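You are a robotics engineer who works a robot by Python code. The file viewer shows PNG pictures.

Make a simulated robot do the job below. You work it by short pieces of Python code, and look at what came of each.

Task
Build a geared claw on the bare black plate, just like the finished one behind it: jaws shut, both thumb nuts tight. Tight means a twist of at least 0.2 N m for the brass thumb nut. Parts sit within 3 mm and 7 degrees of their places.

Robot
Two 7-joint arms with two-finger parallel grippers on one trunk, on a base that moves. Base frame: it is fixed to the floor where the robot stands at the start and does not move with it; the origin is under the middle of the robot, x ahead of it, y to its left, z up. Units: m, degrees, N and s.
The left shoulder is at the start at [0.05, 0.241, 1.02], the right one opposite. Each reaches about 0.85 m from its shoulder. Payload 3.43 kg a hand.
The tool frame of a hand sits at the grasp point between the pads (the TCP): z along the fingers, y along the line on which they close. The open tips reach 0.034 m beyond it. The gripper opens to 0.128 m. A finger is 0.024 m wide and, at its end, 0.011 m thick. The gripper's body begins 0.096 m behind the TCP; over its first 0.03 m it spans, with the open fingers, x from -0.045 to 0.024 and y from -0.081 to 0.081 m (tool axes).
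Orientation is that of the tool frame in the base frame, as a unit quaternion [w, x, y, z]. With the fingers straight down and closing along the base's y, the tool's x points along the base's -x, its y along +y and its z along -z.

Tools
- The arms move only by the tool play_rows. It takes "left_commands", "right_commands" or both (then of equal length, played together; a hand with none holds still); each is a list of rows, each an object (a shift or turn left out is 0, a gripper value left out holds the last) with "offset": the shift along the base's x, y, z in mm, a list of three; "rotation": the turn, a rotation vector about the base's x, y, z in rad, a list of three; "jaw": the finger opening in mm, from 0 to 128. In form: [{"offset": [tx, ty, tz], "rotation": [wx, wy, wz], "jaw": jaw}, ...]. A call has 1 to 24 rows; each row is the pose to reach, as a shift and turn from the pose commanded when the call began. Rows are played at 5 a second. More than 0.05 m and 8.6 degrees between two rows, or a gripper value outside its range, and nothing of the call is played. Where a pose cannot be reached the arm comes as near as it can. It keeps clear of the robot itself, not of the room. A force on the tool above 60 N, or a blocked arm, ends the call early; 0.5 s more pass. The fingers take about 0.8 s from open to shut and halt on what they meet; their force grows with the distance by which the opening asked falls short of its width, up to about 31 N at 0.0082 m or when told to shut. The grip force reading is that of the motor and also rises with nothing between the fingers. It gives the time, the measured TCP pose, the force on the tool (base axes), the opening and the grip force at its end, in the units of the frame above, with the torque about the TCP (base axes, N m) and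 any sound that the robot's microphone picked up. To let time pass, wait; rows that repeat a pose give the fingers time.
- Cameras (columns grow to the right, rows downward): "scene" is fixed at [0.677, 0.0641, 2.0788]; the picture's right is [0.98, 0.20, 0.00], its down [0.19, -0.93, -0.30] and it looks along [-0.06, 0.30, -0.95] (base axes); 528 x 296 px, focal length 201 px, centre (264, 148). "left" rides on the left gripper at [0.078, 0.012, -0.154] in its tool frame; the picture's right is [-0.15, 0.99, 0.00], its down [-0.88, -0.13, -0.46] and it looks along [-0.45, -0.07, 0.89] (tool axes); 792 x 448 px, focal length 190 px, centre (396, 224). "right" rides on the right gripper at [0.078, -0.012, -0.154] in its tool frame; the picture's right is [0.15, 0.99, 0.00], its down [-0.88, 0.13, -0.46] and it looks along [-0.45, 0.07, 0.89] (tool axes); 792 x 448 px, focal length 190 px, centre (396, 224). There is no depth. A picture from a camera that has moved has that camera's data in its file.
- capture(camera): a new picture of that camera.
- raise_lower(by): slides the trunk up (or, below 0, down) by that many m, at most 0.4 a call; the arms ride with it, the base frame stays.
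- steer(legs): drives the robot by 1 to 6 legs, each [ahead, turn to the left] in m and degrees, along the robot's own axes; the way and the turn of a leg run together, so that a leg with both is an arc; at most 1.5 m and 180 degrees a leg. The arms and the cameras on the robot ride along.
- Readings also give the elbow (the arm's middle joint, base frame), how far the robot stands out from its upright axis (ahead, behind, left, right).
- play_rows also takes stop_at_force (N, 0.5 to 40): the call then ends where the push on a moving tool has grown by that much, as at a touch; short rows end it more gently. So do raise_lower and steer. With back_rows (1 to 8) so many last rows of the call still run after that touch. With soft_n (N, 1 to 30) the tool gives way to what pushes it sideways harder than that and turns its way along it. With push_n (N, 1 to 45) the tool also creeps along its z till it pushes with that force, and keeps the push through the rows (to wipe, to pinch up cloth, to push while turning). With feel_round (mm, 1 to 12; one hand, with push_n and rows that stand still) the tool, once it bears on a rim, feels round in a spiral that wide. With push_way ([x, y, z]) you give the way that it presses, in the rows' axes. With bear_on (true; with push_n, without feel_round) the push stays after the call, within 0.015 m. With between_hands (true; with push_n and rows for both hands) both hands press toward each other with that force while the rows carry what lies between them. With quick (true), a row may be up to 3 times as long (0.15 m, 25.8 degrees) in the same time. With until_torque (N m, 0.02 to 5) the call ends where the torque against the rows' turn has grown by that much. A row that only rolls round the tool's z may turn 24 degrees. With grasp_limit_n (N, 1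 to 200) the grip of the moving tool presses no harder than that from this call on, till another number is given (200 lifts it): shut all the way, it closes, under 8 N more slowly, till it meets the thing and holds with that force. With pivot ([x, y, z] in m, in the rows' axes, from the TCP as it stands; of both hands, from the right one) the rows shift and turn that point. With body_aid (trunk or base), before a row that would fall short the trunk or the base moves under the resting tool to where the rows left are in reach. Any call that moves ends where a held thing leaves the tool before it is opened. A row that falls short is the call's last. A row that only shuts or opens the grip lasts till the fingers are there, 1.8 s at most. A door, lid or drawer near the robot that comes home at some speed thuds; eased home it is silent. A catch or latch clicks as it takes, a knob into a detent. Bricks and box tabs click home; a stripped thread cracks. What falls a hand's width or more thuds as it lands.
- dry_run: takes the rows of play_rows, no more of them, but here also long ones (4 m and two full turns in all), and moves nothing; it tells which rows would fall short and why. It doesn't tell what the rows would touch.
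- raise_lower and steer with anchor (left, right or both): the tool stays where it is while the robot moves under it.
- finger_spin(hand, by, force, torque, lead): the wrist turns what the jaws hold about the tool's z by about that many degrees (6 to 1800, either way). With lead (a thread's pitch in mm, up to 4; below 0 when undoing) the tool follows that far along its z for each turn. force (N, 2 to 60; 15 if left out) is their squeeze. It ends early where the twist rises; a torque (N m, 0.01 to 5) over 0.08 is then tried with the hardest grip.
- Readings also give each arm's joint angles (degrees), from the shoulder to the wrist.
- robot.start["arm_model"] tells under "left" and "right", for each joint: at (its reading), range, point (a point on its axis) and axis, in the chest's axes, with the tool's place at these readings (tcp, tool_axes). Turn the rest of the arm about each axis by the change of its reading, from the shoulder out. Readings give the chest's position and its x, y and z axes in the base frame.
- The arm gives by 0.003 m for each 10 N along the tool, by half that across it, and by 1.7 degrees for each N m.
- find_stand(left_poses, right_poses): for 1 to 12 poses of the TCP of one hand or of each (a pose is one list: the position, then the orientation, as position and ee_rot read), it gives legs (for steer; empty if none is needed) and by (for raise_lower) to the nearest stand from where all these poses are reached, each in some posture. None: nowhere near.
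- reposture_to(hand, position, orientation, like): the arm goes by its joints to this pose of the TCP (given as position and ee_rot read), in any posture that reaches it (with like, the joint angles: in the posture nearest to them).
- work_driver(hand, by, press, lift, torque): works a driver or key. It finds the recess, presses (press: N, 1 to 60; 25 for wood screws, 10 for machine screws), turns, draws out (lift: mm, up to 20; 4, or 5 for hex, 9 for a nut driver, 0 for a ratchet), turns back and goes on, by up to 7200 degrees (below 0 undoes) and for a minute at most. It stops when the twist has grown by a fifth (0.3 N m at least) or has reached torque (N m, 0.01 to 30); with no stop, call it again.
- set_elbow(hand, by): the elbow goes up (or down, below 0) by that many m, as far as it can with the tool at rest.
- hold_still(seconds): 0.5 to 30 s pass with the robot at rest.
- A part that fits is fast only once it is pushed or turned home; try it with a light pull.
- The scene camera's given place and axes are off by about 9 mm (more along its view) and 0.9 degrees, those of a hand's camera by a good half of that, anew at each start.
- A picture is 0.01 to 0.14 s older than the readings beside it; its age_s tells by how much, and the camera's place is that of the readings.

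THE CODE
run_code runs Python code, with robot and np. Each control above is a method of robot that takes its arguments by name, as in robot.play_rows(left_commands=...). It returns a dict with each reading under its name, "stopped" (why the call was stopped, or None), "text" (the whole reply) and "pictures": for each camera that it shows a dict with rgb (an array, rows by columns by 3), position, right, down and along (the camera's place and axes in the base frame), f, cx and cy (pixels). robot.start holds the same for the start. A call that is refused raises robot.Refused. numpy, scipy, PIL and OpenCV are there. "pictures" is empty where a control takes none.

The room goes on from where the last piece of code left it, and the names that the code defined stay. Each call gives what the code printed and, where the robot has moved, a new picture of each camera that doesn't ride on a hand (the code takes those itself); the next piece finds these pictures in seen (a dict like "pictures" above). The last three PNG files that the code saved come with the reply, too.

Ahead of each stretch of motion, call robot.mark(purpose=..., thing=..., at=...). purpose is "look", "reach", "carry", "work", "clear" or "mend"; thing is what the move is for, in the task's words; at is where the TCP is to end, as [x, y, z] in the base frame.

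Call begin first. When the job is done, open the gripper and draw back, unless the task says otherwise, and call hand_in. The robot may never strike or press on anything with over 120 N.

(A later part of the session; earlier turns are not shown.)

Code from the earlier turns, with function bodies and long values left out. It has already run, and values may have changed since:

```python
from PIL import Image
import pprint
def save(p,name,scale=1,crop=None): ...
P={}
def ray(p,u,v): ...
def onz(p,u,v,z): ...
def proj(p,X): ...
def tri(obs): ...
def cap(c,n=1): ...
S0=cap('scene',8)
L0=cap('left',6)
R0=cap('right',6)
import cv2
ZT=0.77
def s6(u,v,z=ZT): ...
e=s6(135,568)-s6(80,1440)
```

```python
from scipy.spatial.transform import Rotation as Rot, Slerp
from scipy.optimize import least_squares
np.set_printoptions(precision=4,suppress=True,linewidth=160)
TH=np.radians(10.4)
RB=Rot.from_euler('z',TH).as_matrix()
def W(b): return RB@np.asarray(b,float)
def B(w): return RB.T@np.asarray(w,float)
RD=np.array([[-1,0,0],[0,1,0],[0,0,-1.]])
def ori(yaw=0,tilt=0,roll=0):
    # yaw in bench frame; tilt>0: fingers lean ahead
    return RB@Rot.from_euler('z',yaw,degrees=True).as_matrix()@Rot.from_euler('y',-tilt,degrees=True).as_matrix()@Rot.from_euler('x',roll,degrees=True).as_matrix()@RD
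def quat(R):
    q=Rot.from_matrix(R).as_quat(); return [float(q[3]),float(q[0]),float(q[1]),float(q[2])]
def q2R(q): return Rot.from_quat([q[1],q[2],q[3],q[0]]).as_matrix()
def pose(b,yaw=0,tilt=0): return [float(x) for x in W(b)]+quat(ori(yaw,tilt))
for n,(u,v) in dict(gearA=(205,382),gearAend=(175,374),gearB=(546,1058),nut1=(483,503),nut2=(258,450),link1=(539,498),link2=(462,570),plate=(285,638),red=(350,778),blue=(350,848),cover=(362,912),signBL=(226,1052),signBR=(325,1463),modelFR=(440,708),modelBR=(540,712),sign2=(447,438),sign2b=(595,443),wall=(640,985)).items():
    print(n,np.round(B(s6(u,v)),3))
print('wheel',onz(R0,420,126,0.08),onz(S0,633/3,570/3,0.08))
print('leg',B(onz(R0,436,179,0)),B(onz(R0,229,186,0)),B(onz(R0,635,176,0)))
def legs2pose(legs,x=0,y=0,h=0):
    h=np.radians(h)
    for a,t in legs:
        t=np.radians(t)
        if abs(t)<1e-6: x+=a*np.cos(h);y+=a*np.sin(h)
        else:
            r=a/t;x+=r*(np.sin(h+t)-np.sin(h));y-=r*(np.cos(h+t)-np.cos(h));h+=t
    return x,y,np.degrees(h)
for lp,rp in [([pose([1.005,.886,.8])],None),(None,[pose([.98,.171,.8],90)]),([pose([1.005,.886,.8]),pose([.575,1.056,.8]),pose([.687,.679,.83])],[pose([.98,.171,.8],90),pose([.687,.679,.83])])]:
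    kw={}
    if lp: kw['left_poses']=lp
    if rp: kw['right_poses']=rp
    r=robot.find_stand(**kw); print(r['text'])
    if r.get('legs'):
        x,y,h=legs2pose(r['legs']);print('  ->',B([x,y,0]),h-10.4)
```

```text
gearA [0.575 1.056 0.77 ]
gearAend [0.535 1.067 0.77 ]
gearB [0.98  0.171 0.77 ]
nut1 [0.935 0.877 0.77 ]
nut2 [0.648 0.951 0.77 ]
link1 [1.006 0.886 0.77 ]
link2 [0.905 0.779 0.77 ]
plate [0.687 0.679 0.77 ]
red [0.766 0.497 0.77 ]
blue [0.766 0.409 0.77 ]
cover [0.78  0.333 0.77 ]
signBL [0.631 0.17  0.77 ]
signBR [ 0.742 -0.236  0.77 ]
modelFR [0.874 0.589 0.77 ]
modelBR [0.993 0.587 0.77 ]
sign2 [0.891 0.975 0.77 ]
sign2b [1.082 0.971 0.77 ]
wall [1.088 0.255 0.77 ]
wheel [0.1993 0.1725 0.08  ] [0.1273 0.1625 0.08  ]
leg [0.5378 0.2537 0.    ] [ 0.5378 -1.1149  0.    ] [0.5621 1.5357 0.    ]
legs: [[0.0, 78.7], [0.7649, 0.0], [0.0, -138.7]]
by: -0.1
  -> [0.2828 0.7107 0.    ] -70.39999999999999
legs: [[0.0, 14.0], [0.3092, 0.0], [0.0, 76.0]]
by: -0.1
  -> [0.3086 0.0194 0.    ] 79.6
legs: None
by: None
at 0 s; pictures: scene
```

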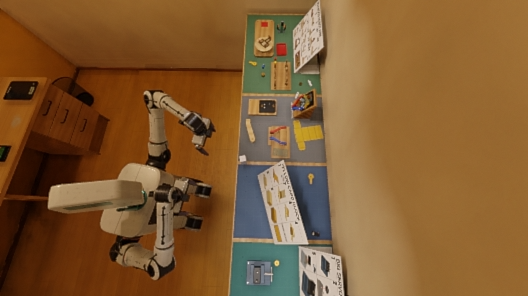

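```python
print('led',tri([(L0,137/2,173/2),(R0,827/2,87/2)]))
print('screen corner',tri([(L0,270/2,157/2),(R0,915/2,118/2)]))
AM=robot.start['arm_model']
def fk(hand,q,full=False):
    m=AM[hand];R=np.eye(3);t=np.zeros(3);pts=[]
    for i in range(7):
        a=np.array(m['axis'][i]);a/=np.linalg.norm(a);p=np.array(m['point'][i])
        pts.append(R@p+t)
        th=np.radians(q[i]-m['at'][i])
        K=np.array([[0,-a[2],a[1]],[a[2],0,-a[0]],[-a[1],a[0],0]])
        Ri=np.eye(3)+np.sin(th)*K+(1-np.cos(th))*K@K
        t=R@(p-Ri@p)+t;R=R@Ri
    P_=R@np.array(m['tcp'])+t;Rt=R@np.array(m['tool_axes']).T
    return (P_,Rt,np.array(pts)) if full else (P_,Rt)
for h in ['left','right']:
    print(fk(h,[0,0,0,2,0,0,0],True))
# sign
for z in [0.9,0.95,1.0,1.05]:
    print(z,B(s6(380,962,z)),B(s6(532,1465,z)),'model top',B(s6(570,535,z)),B(s6(580,637,z)),'sign2',B(s6(622,280,z)))
save(L0,'l.png',4,(0,0,400,200)); save(R0,'r.png',4,(200,0,600,200));save(S0,'s.png',8,(80,130,240,290))
```

```text
led (array([0.1496, 0.0522, 0.9949]), [array([-0.2, -0.2]), array([-0. ,  0.3])])
screen corner (array([0.1475, 0.1018, 0.974 ]), [array([0.9, 1.1]), array([ 0.4, -1.2])])
(array([ 0.0689,  0.2412, -0.8462]), array([[-0.9994,  0.    ,  0.0351],
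       [ 0.    ,  1.    , -0.0001],
       [-0.0351, -0.0001, -0.9994]]), array([[ 0.05  ,  0.1768,  0.    ],
       [ 0.05  ,  0.2412,  0.    ],
       [ 0.05  ,  0.2412, -0.0929],
       [ 0.07  ,  0.2412, -0.3099],
       [ 0.0534,  0.2412, -0.4066],
       [ 0.0605,  0.2413, -0.6104],
       [ 0.0625,  0.2413, -0.6653]]))
(array([ 0.0685, -0.2411, -0.8464]), array([[-0.9994, -0.    ,  0.0349],
       [-0.    ,  1.    , -0.    ],
       [-0.0349, -0.    , -0.9994]]), array([[ 0.05  , -0.1767,  0.    ],
       [ 0.05  , -0.2411,  0.    ],
       [ 0.05  , -0.2411, -0.093 ],
       [ 0.0699, -0.2412, -0.31  ],
       [ 0.0532, -0.2412, -0.4066],
       [ 0.0602, -0.2411, -0.6106],
       [ 0.0621, -0.2411, -0.6655]]))
0.9 [0.7875 0.2418 0.9   ] [ 0.9193 -0.2161  0.9   ] model top [1.0061 0.7441 0.9   ] [1.0099 0.6144 0.9   ] sign2 [1.0896 1.107  0.9   ]
0.95 [0.7829 0.2291 0.95  ] [ 0.9091 -0.2095  0.95  ] model top [0.9922 0.71   0.95  ] [0.9958 0.5858 0.95  ] sign2 [1.0722 1.0576 0.95  ]
1.0 [0.7782 0.2163 1.    ] [ 0.8988 -0.2028  1.    ] model top [0.9782 0.676  1.    ] [0.9817 0.5573 1.    ] sign2 [1.0547 1.0081 1.    ]
1.05 [0.7735 0.2035 1.05  ] [ 0.8886 -0.1962  1.05  ] model top [0.9643 0.6419 1.05  ] [0.9676 0.5287 1.05  ] sign2 [1.0372 0.9586 1.05  ]
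at 0 s; pictures: l.png, r.png, s.png
```

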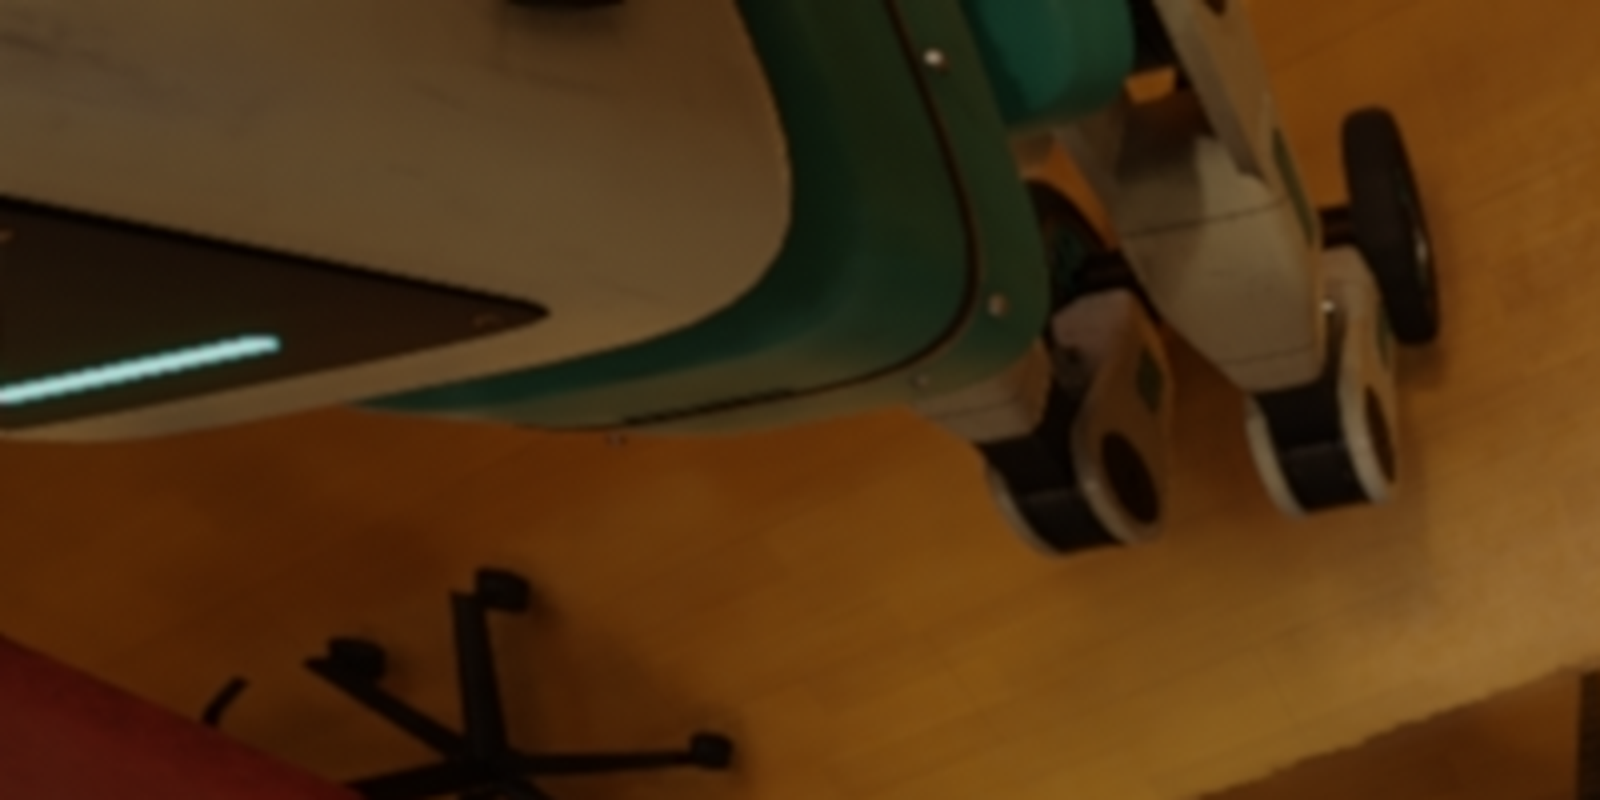

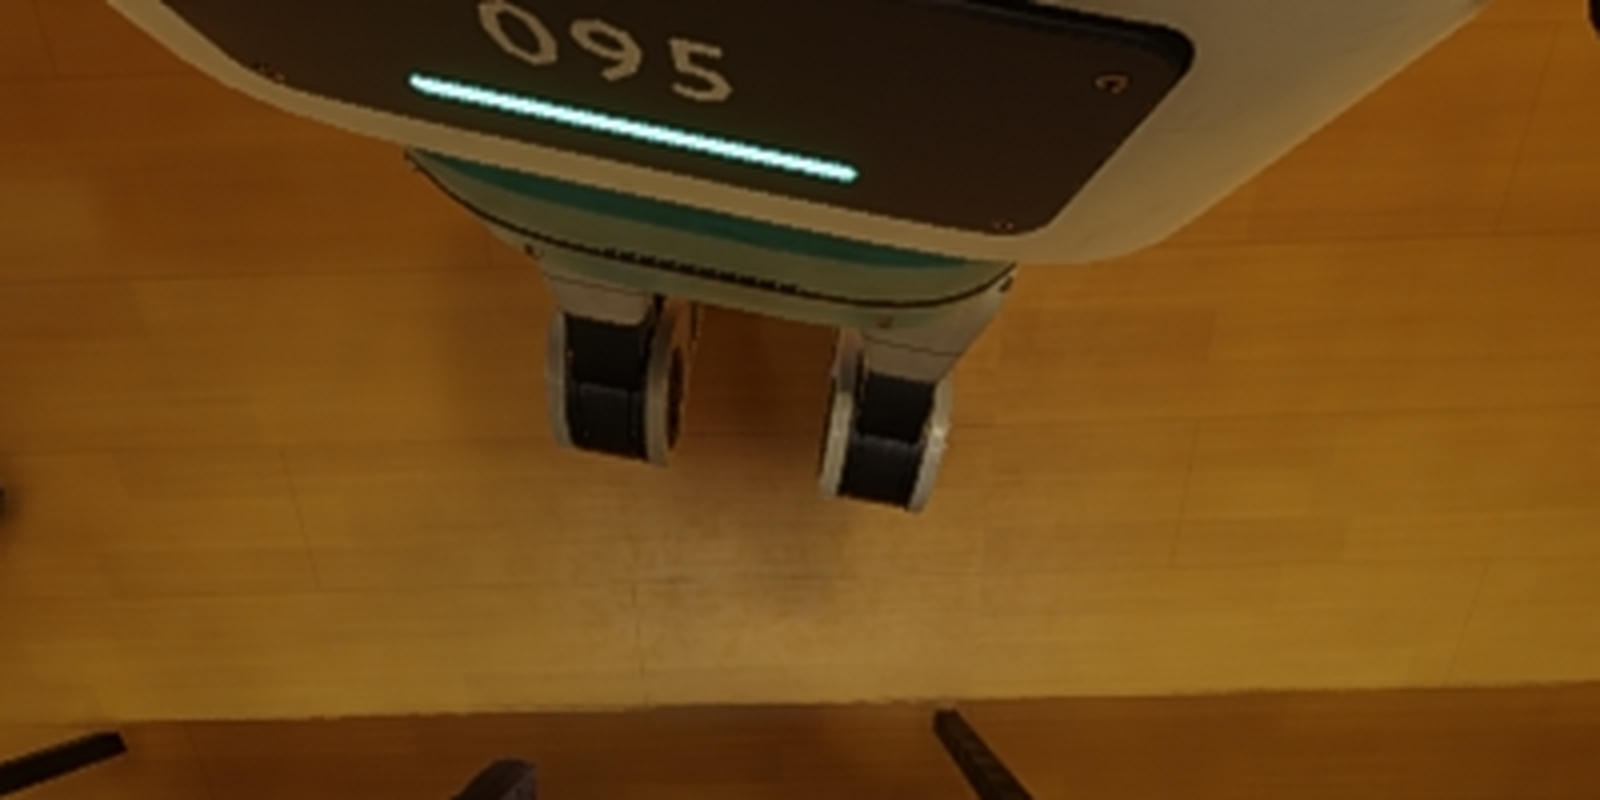

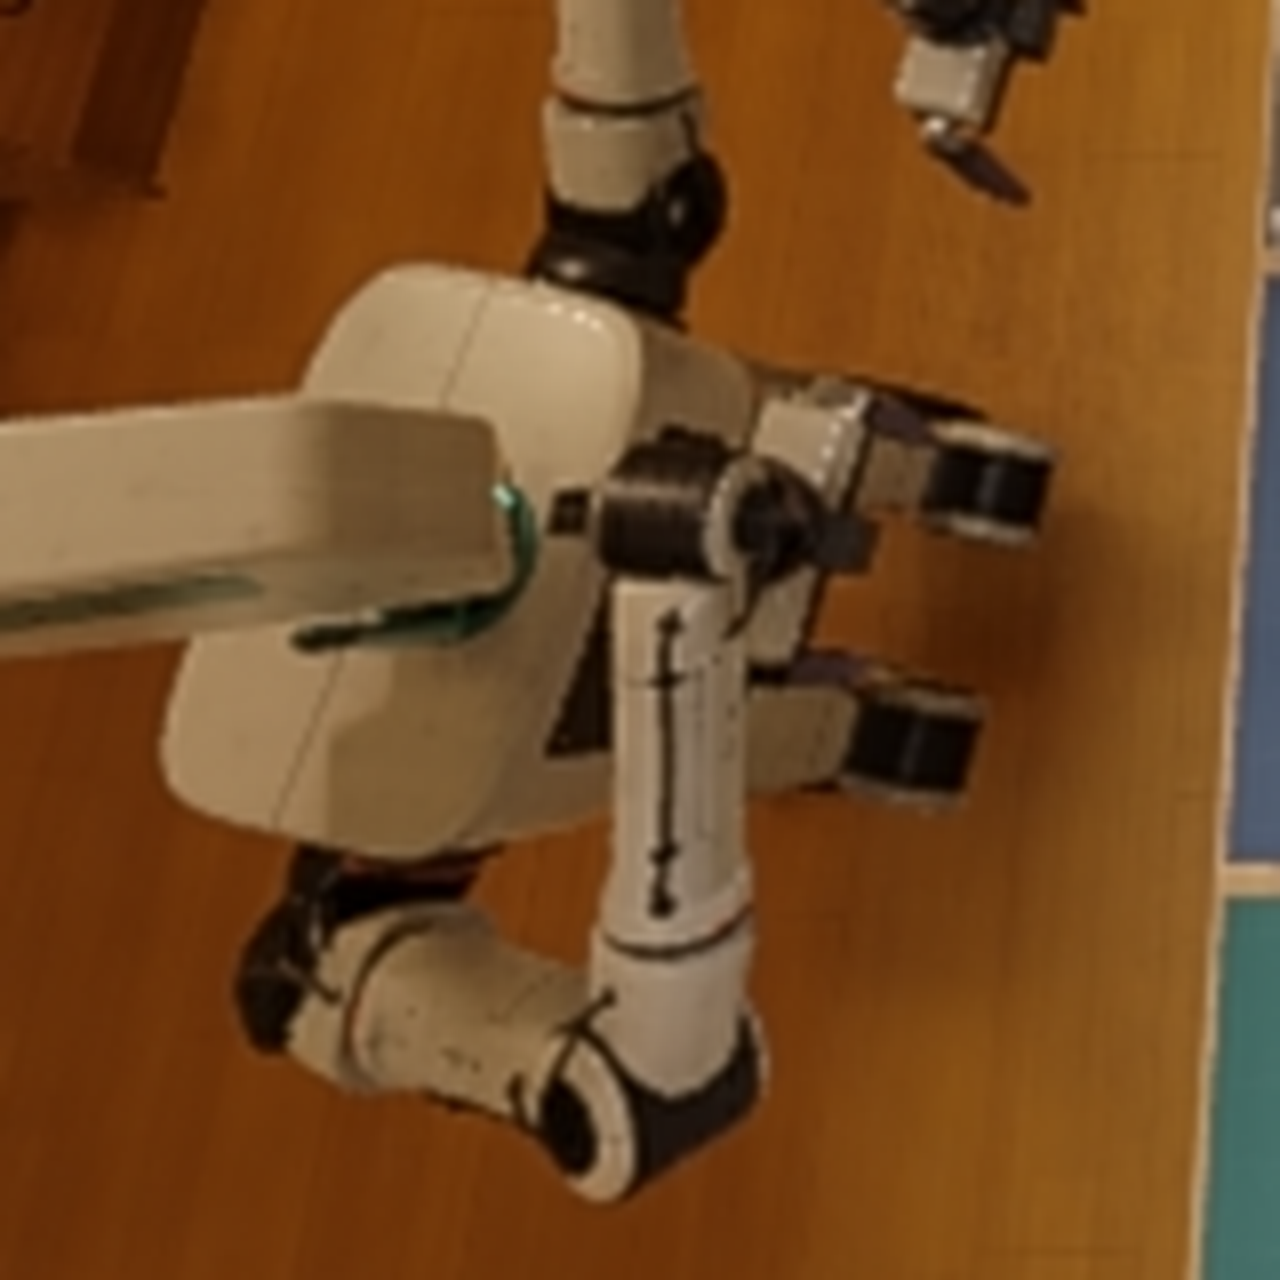

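```python
for a,b in [((997,305),(1007,285)),((922,380),(884,322)),((617,440),(531,251)),((1385,500),(920,510)),((1300,517),(828,495))]:
    print(tri([(L0,a[0]/4,a[1]/4),(R0,200+b[0]/4,b[1]/4)]))
print('wheel',onz(L0,1425/4,340/4,0.1),onz(L0,1385/4,110/4,0.1))
print('white box top',B(tri([(L0,805/2,487/2),(S0,220+136/6,950/6)])[0]))
print('model corner',tri([(R0,500+690/5,200+1040/5),(S0,235+960/12,50+468/12)]),B(tri([(R0,500+690/5,200+1040/5),(S0,235+960/12,50+468/12)])[0]))
print('yellow post',B(tri([(L0,500+1222/5,80+703/5),(S0,235+484/12,50+147/12)])[0]))
print('nut2 top',B(tri([(L0,500+966/5,80+541/5),(S0,235+340/12,50+290/12)])[0]),B(onz(L0,500+905/5,80+535/5,0.77)))
print('nut1 top',B(tri([(L0,500+645/5,80+1000/5),(S0,235+787/12,50+405/12)])[0]))
print('gearA',B(tri([(L0,500+1262/5,80+307/5),(S0,235+236/12,50+165/12)])[0]))
save(L0,'l.png',16,(610,165,710,305))
```

```text
(array([0.1195, 0.1307, 0.8129]), [array([0.5, 1.1]), array([ 0.3, -1.1])])
(array([0.1394, 0.08  , 0.8082]), [array([0.6, 1.1]), array([ 0.3, -1.1])])
(array([ 0.1384, -0.08  ,  0.8053]), [array([0., 0.]), array([0., 0.])])
(array([0.2019, 0.1805, 0.3811]), [array([0.1, 0.8]), array([ 0.2, -0.7])])
(array([0.2029, 0.0877, 0.3664]), [array([0.1, 0.5]), array([ 0.1, -0.5])])
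wheel [0.0275 0.2093 0.1   ] [-0.179   0.2149  0.1   ]
white box top [0.5357 0.2623 0.8491]
model corner (array([0.8425, 0.8537, 0.9844]), [array([ 0.1, -0. ]), array([0., 0.])]) [0.9828 0.6876 0.9844]
yellow post [0.7371 1.021  0.8348]
nut2 top [0.648  0.9503 0.7866] [0.6475 0.9504 0.77  ]
nut1 top [0.9325 0.8748 0.7803]
gearA [0.577  1.0563 0.7729]
at 0 s; pictures: none, as the robot has not moved
```

View /workdir/runs/start0/l.png

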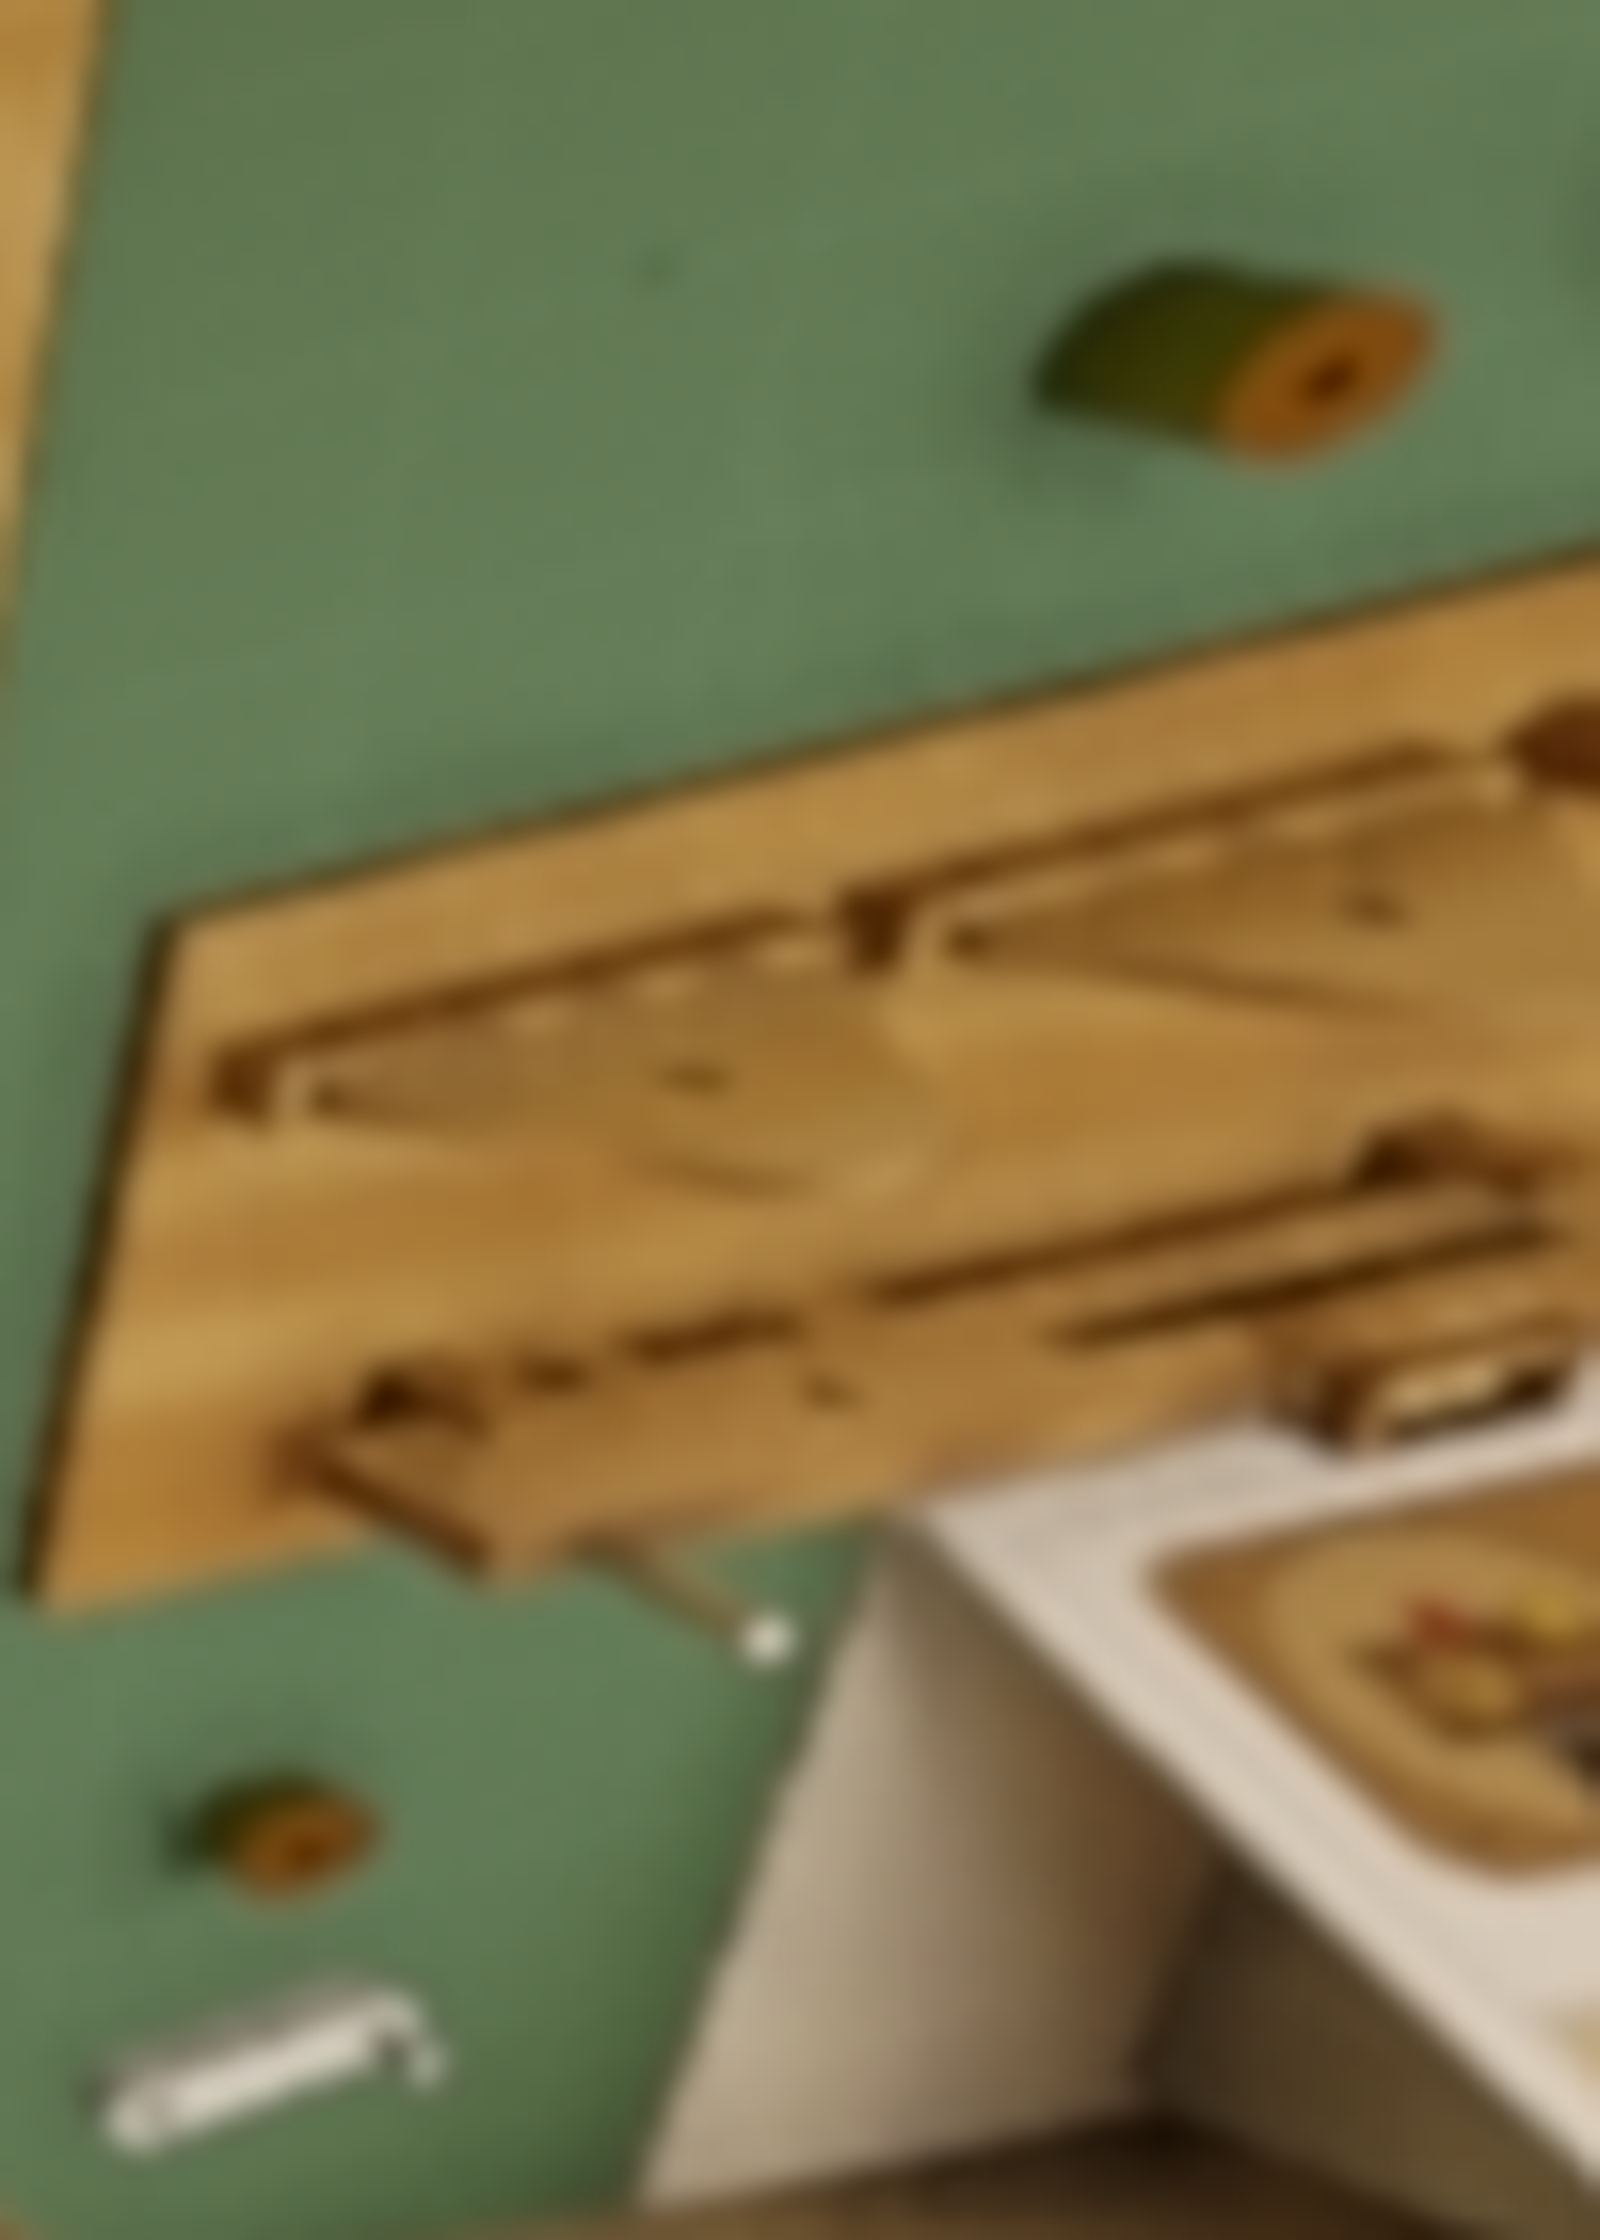

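```python
ST=dict(robot.start)
LOG=[]
def upd(r):
    ST.update({k:v for k,v in r.items() if k not in('pictures',)});return r
def base():
    x,y,h=ST['robot x, y, heading'];b=B([x,y,0]);return b[0],b[1],h-10.4
def show(r,hands=('left','right')):
    upd(r)
    print('t',r.get('t'),'stopped:',r.get('stopped'),'base',np.round(base(),4),'chest',B(ST['chest position']))
    for h in hands:
        R=RB.T@q2R(ST[h+'_ee_rot'])@RD.T
        print(' ',h,'B',B(ST[h+'_position']),'zyx',np.round(Rot.from_matrix(R).as_euler('ZYX',degrees=True),2),'F',np.round(B(ST[h+'_ft_force']),1),'T',np.round(B(ST[h+'_torque']),2),'w',ST[h+'_gripper_width'],'g',ST[h+'_gripper_force'],'q',ST[h+'_joint angles'])
    known=('left_','right_','t:','trunk','robot x','stands','chest')
    for l in r['text'].split('\n'):
        if not l.startswith(known): print('  >',l)
PICS={}
def shot(name,c,n=3):
    acc=0
    for i in range(n):
        r=robot.capture(camera=c);p=r['pictures'][c];acc=acc+np.asarray(p['rgb']).astype(float)
    p=dict(p);p['rgb']=acc/n;p['cam']=c
    for k in ('position','right','down','along'): p[k]=B(p[k])
    if c!='scene':
        p['tcp']=B(ST[c+'_position']);p['R']=RB.T@q2R(ST[c+'_ee_rot']);p['w']=ST[c+'_gripper_width'];p['q']=ST[c+'_joint angles']
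    PICS[name]=p;return p
for n,p,c in (('S0',S0,'scene'),('L0',L0,'left'),('R0',R0,'right')):
    p=dict(p);p['cam']=c
    for k in ('position','right','down','along'): p[k]=B(p[k])
    if c!='scene': p['tcp']=B(ST[c+'_position']);p['R']=RB.T@q2R(ST[c+'_ee_rot']);p['w']=ST[c+'_gripper_width']
    PICS[n]=p
print(robot.capture(camera='left').keys())
goal=np.array([0.28,0.56,32])
def f(x): return (np.array(legs2pose([[0.06,x[0]],[x[1],x[2]]],*base()))-goal)*[1,1,.01]
s=least_squares(f,[90,.6,-50]).x;print(s)
robot.mark(purpose='reach',thing='yellow gear arms',at=[float(v) for v in W([0.51,0.77,1.08])])
show(robot.steer(legs=[[0.06,float(s[0])]]))
```

```text
dict_keys(['stopped', 'text', 'taken', 'pictures'])
[109.0267   0.6092 -66.6267]
t 5.0 stopped: None base [ 0.0354  0.0342 99.1   ] chest [0.036  0.0348 1.0196]
  left B [-0.3715  0.2832  1.0759] zyx [99.39 -0.09  0.07] F [-0.6  1.1  1. ] T [0.01 0.05 0.01] w 0.1279 g 0.0 q [6.3, 129.3, 23.3, 103.3, 136.7, -104.4, 26.0]
  right B [-0.0664  0.3212  1.0807] zyx [99.14  0.    0.  ] F [-0.1 -0.2 -1.1] T [0.01 0.02 0.01] w 0.1281 g 0.0 q [119.8, -2.2, -64.7, 81.2, 118.9, -115.2, 96.8]
at 5 s; pictures: scene
```

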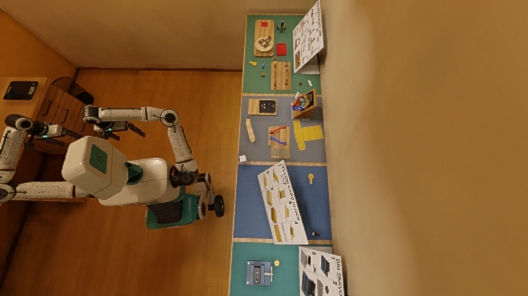

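```python
s1=shot('S1','scene',2);save(s1,'s.png',8,(90,90,260,240))
r1=shot('R1','right',2);save(r1,'r.png',2)
def f(x): return (np.array(legs2pose([[x[0],x[1]]],*base()))-goal)*[1,1,.0001]
s=least_squares(f,[.6,-60]).x;print(s,legs2pose([s],*base()))
```

```text
[  0.6155 -68.102 ] (np.float64(0.27999820484626936), np.float64(0.5600008352164512), np.float64(30.997951775102887))
at 5 s; pictures: s.png, r.png
```

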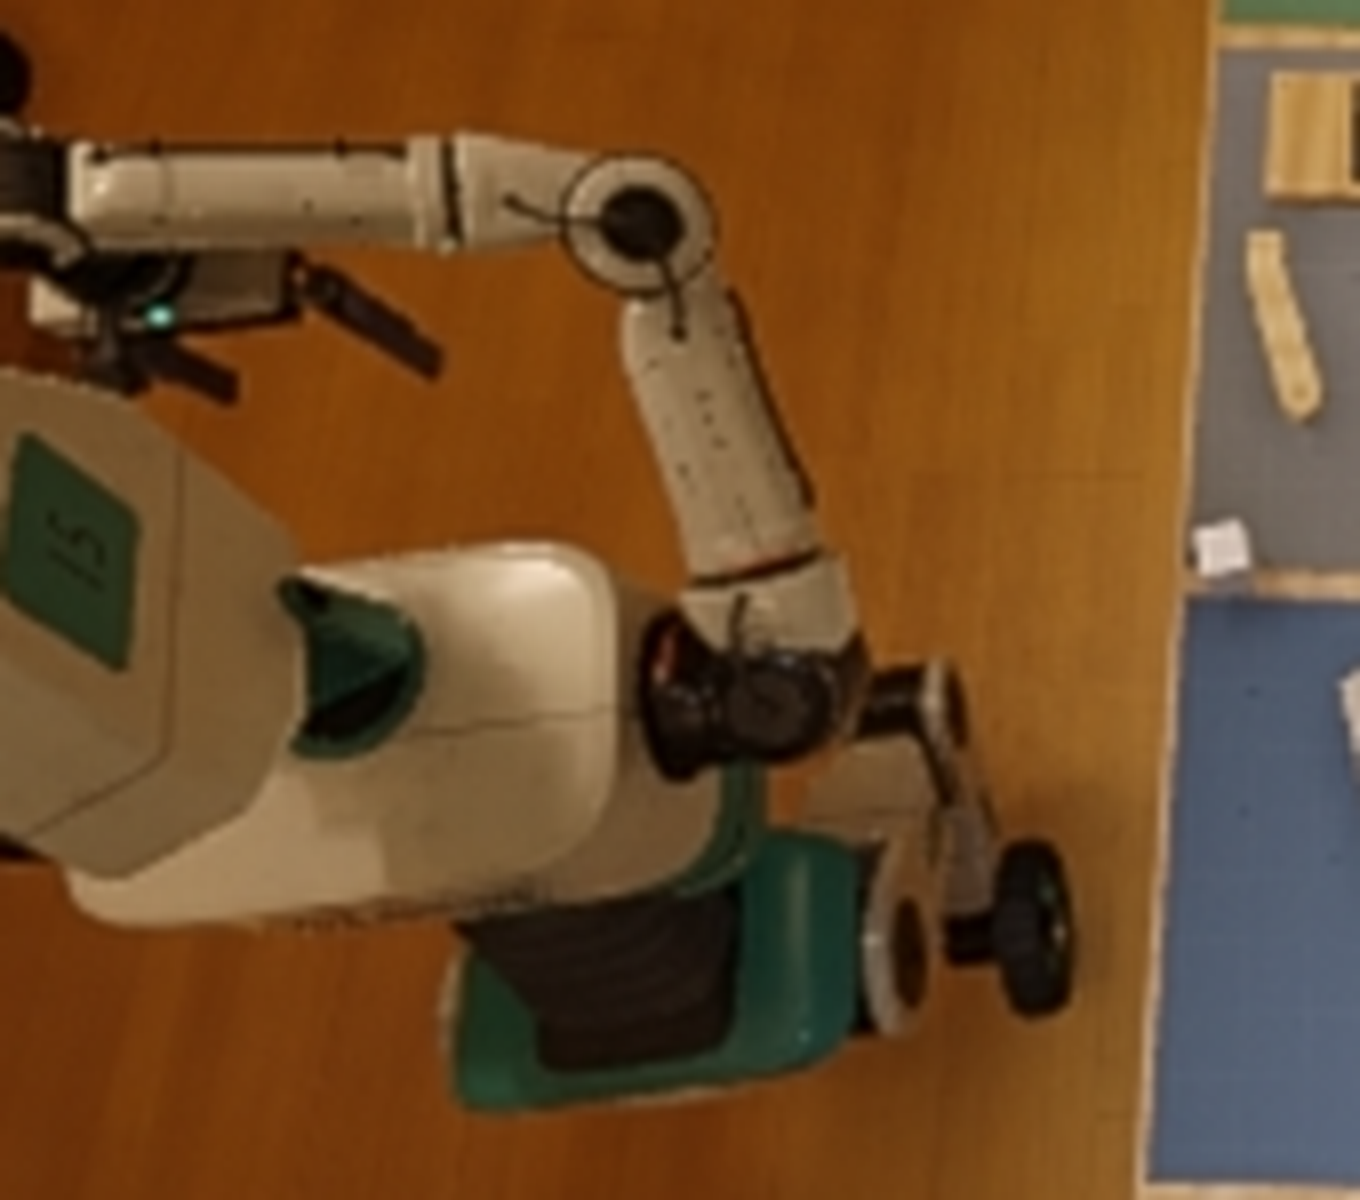

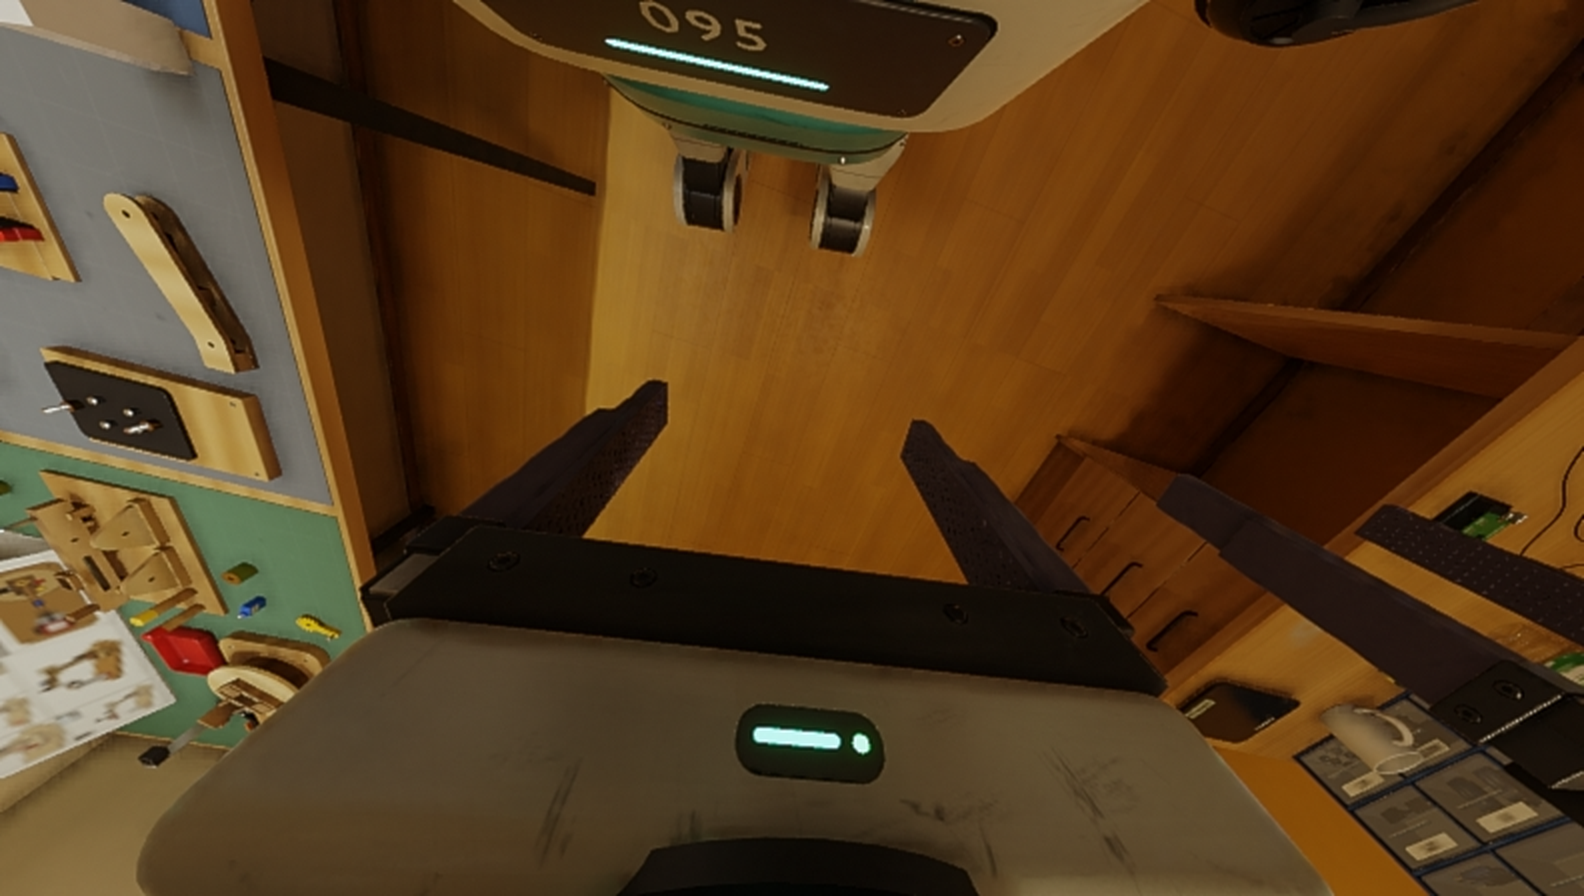

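```python
show(robot.steer(legs=[[float(s[0]),float(s[1])]]))
r2=shot('R2','right');l2=shot('L2','left');s2=shot('S2','scene')
save(r2,'r.png',2);save(l2,'l.png',2)
```

```text
t 8.8 stopped: None base [ 0.2801  0.5685 31.7   ] chest [0.2801 0.5695 1.0201]
  left B [0.3523 1.0429 1.0759] zyx [31.91  0.    0.  ] F [ 0.1  0.1 -0.6] T [-0.01 -0.01  0.02] w 0.1279 g 0.0 q [6.4, 129.2, 23.3, 103.3, 136.7, -104.4, 26.0]
  right B [0.5047 0.7754 1.0811] zyx [31.8  -0.11 -0.04] F [ 1.4 -0.8  0.6] T [-0.01  0.   -0.03] w 0.1281 g 0.1 q [119.8, -2.3, -64.7, 81.2, 118.8, -115.2, 96.8]
  > cut short: leg 1
at 9 s; pictures: scene, r.png, l.png
```

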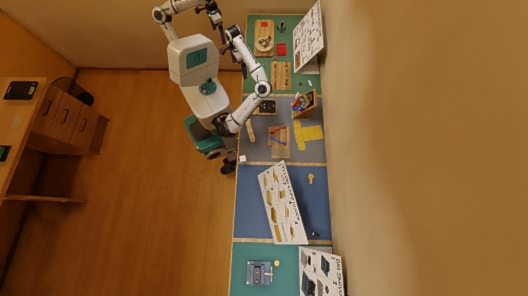

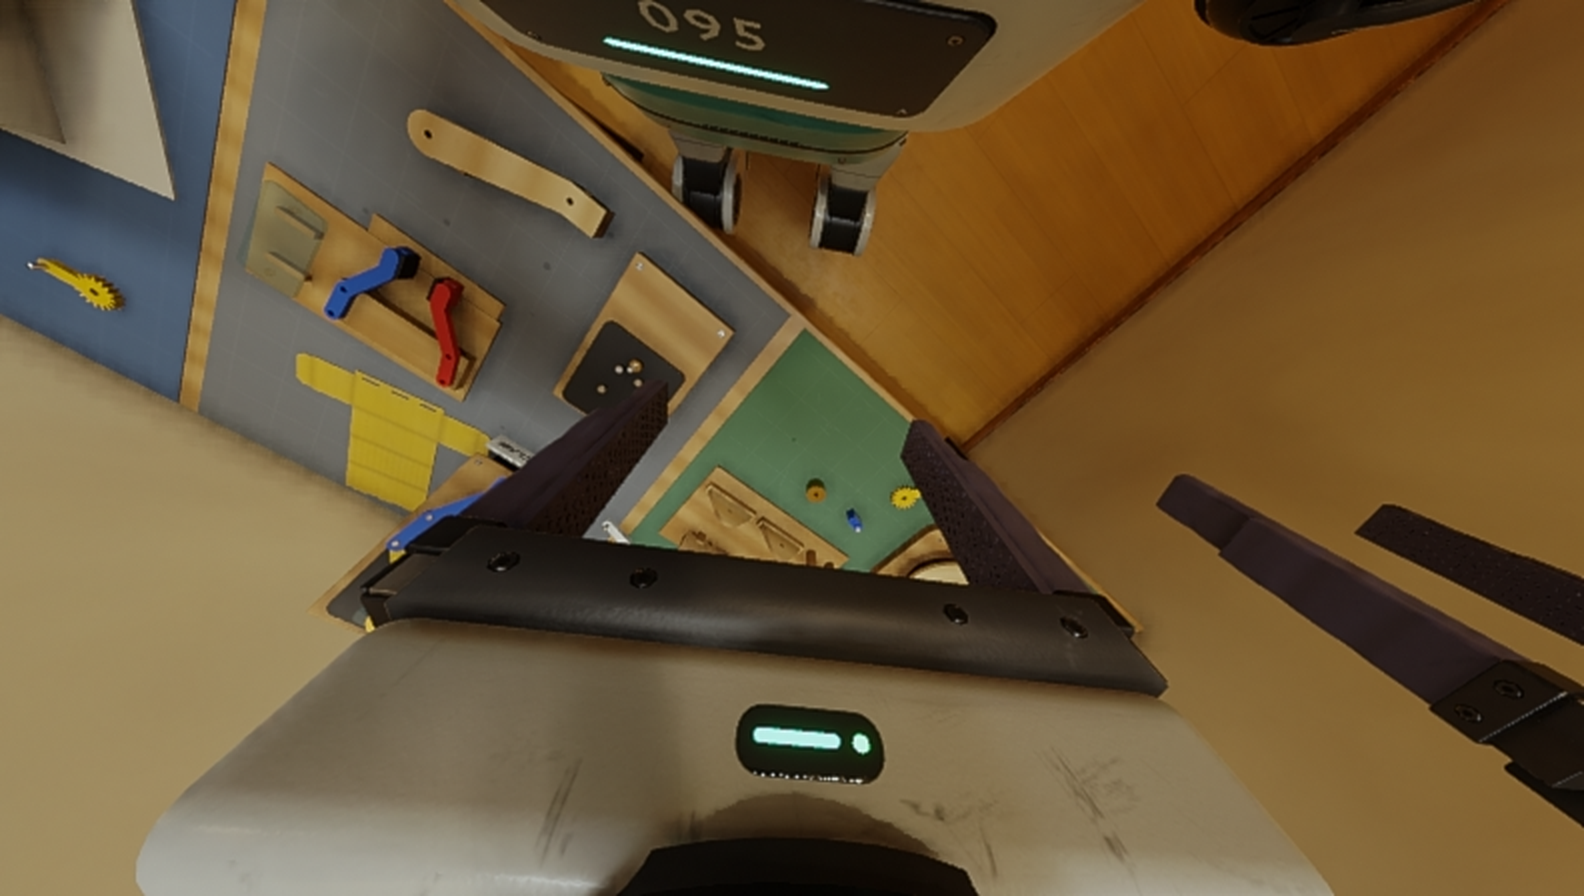

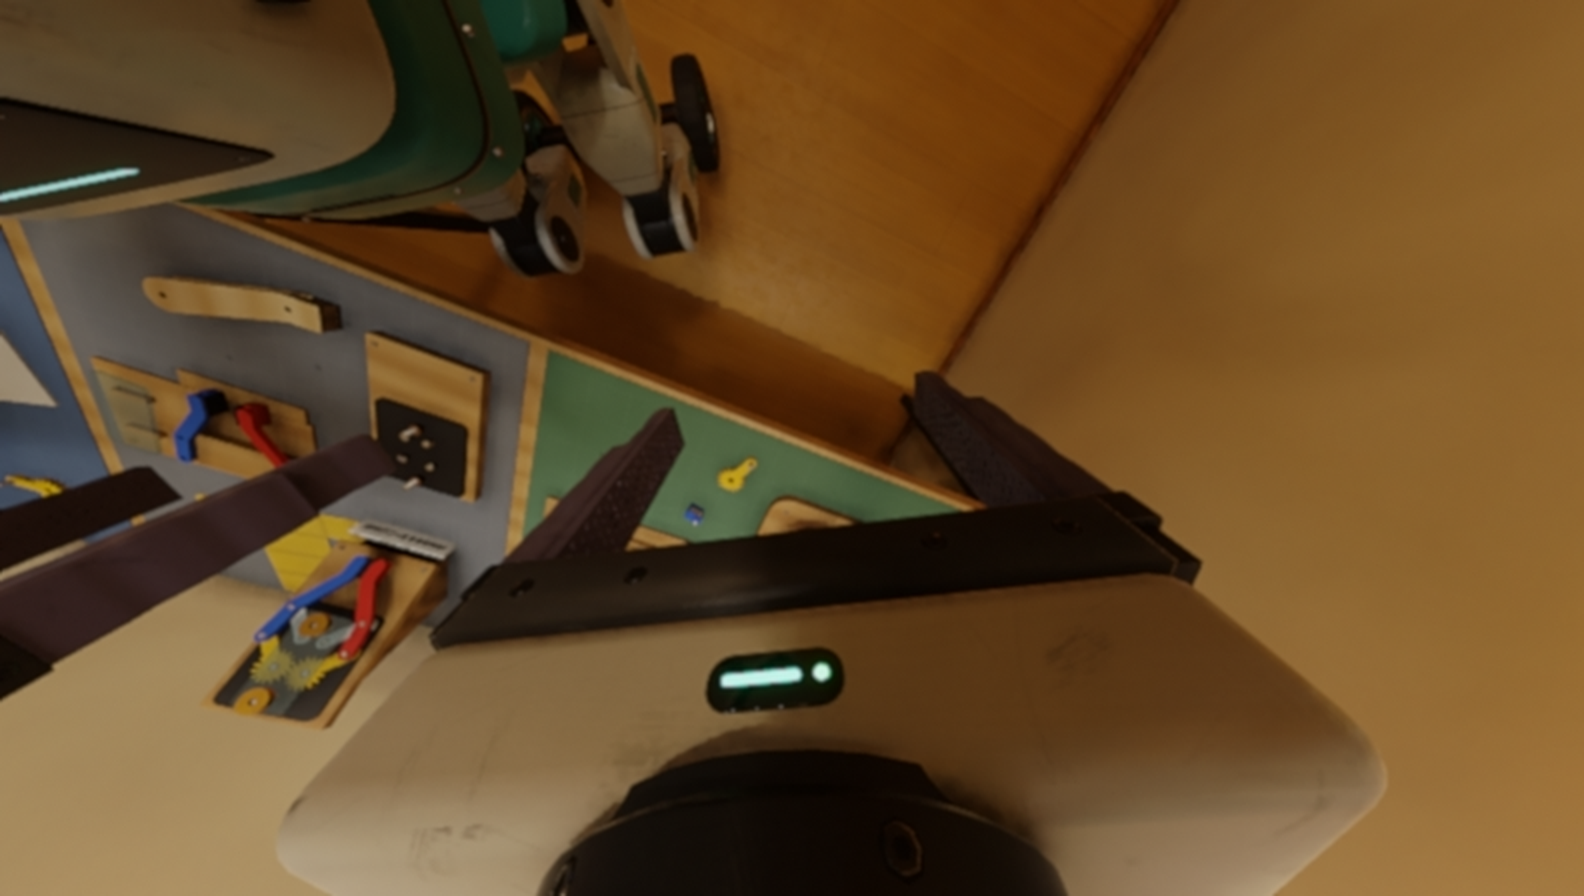

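```python
from PIL import ImageDraw
def rect(p,O,U,V,ur,vr,res,grid=0.01,gain=1.0,lab=True,gamma=1.0):
    # image columns along U (ur), rows along V (vr)
    us=np.arange(ur[0],ur[1],res*np.sign(ur[1]-ur[0]));vs=np.arange(vr[0],vr[1],res*np.sign(vr[1]-vr[0]))
    X=np.asarray(O,float)+us[None,:,None]*np.asarray(U,float)+vs[:,None,None]*np.asarray(V,float)
    uv=proj(p,X).astype(np.float32)-0.5
    a=cv2.remap(np.asarray(p['rgb'],np.float32),uv[...,0],uv[...,1],cv2.INTER_CUBIC)
    a=255*np.clip(a*gain/255,0,1)**gamma
    im=Image.fromarray(a.astype(np.uint8));d=ImageDraw.Draw(im)
    if grid:
        for g in np.arange(np.ceil(min(ur)/grid),np.floor(max(ur)/grid)+1)*grid:
            c=abs(g-ur[0])/res;d.line([(c,0),(c,8)],fill=(0,255,255));d.text((c-9,9),'%d'%round(g*1000),fill=(0,255,255))
            for g2 in np.arange(np.ceil(min(vr)/grid),np.floor(max(vr)/grid)+1)*grid:
                r_=abs(g2-vr[0])/res;d.point([(c,r_),(c+1,r_),(c-1,r_),(c,r_+1),(c,r_-1)],fill=(0,255,255))
        for g in np.arange(np.ceil(min(vr)/grid),np.floor(max(vr)/grid)+1)*grid:
            c=abs(g-vr[0])/res;d.line([(0,c),(8,c)],fill=(0,255,255));d.text((10,c-5),'%d'%round(g*1000),fill=(0,255,255))
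    return im
def top(p,z,xr,yr,res,**k):
    # up = +X, left = +Y
    return rect(p,[0,0,z],[0,1,0],[1,0,0],(max(yr),min(yr)),(max(xr),min(xr)),res,**k)
def hcat(ims):
    w=sum(i.width for i in ims)+4*(len(ims)-1);h=max(i.height for i in ims);o=Image.new('RGB',(w,h));x=0
    for i in ims:o.paste(i,(x,0));x+=i.width+4
    return o
def vcat(ims):
    h=sum(i.height for i in ims)+4*(len(ims)-1);w=max(i.width for i in ims);o=Image.new('RGB',(w,h));x=0
    for i in ims:o.paste(i,(0,x));x+=i.height+4
    return o
S0b=PICS['S0']
print(tri([(l2,326/2,727/2),(S0b,235+960/12,50+468/12)]))
print(tri([(l2,204/2,706/2),(S0b,235+978/12,50+672/12),(r2,308/2,611/2)]))
print(tri([(l2,435/2,563/2),(PICS['R0'],500+520/5,200+657/5)]))
a=np.radians(60)
rect(l2,[0.983,0,0.984],[0,1,0],[np.cos(a),0,np.sin(a)],(0.70,0.50),(0.02,-0.25),0.0003).save('m.png')
top(r2,0.79,(0.68,1.03),(0.08,0.56),0.0004,grid=0.02).save('r.png')
```

```text
(array([0.985 , 0.6948, 0.9711]), [array([0.1, 0.9]), array([-0.2,  0.3])])
(array([0.9865, 0.5693, 0.9751]), [array([-2.5,  1.7]), array([-0.2,  0.5]), array([ 3.1, -0. ])])
(array([0.8662, 0.6923, 0.8169]), [array([-2.3,  3. ]), array([-1.3, -3. ])])
at 9 s; pictures: m.png, r.png
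```

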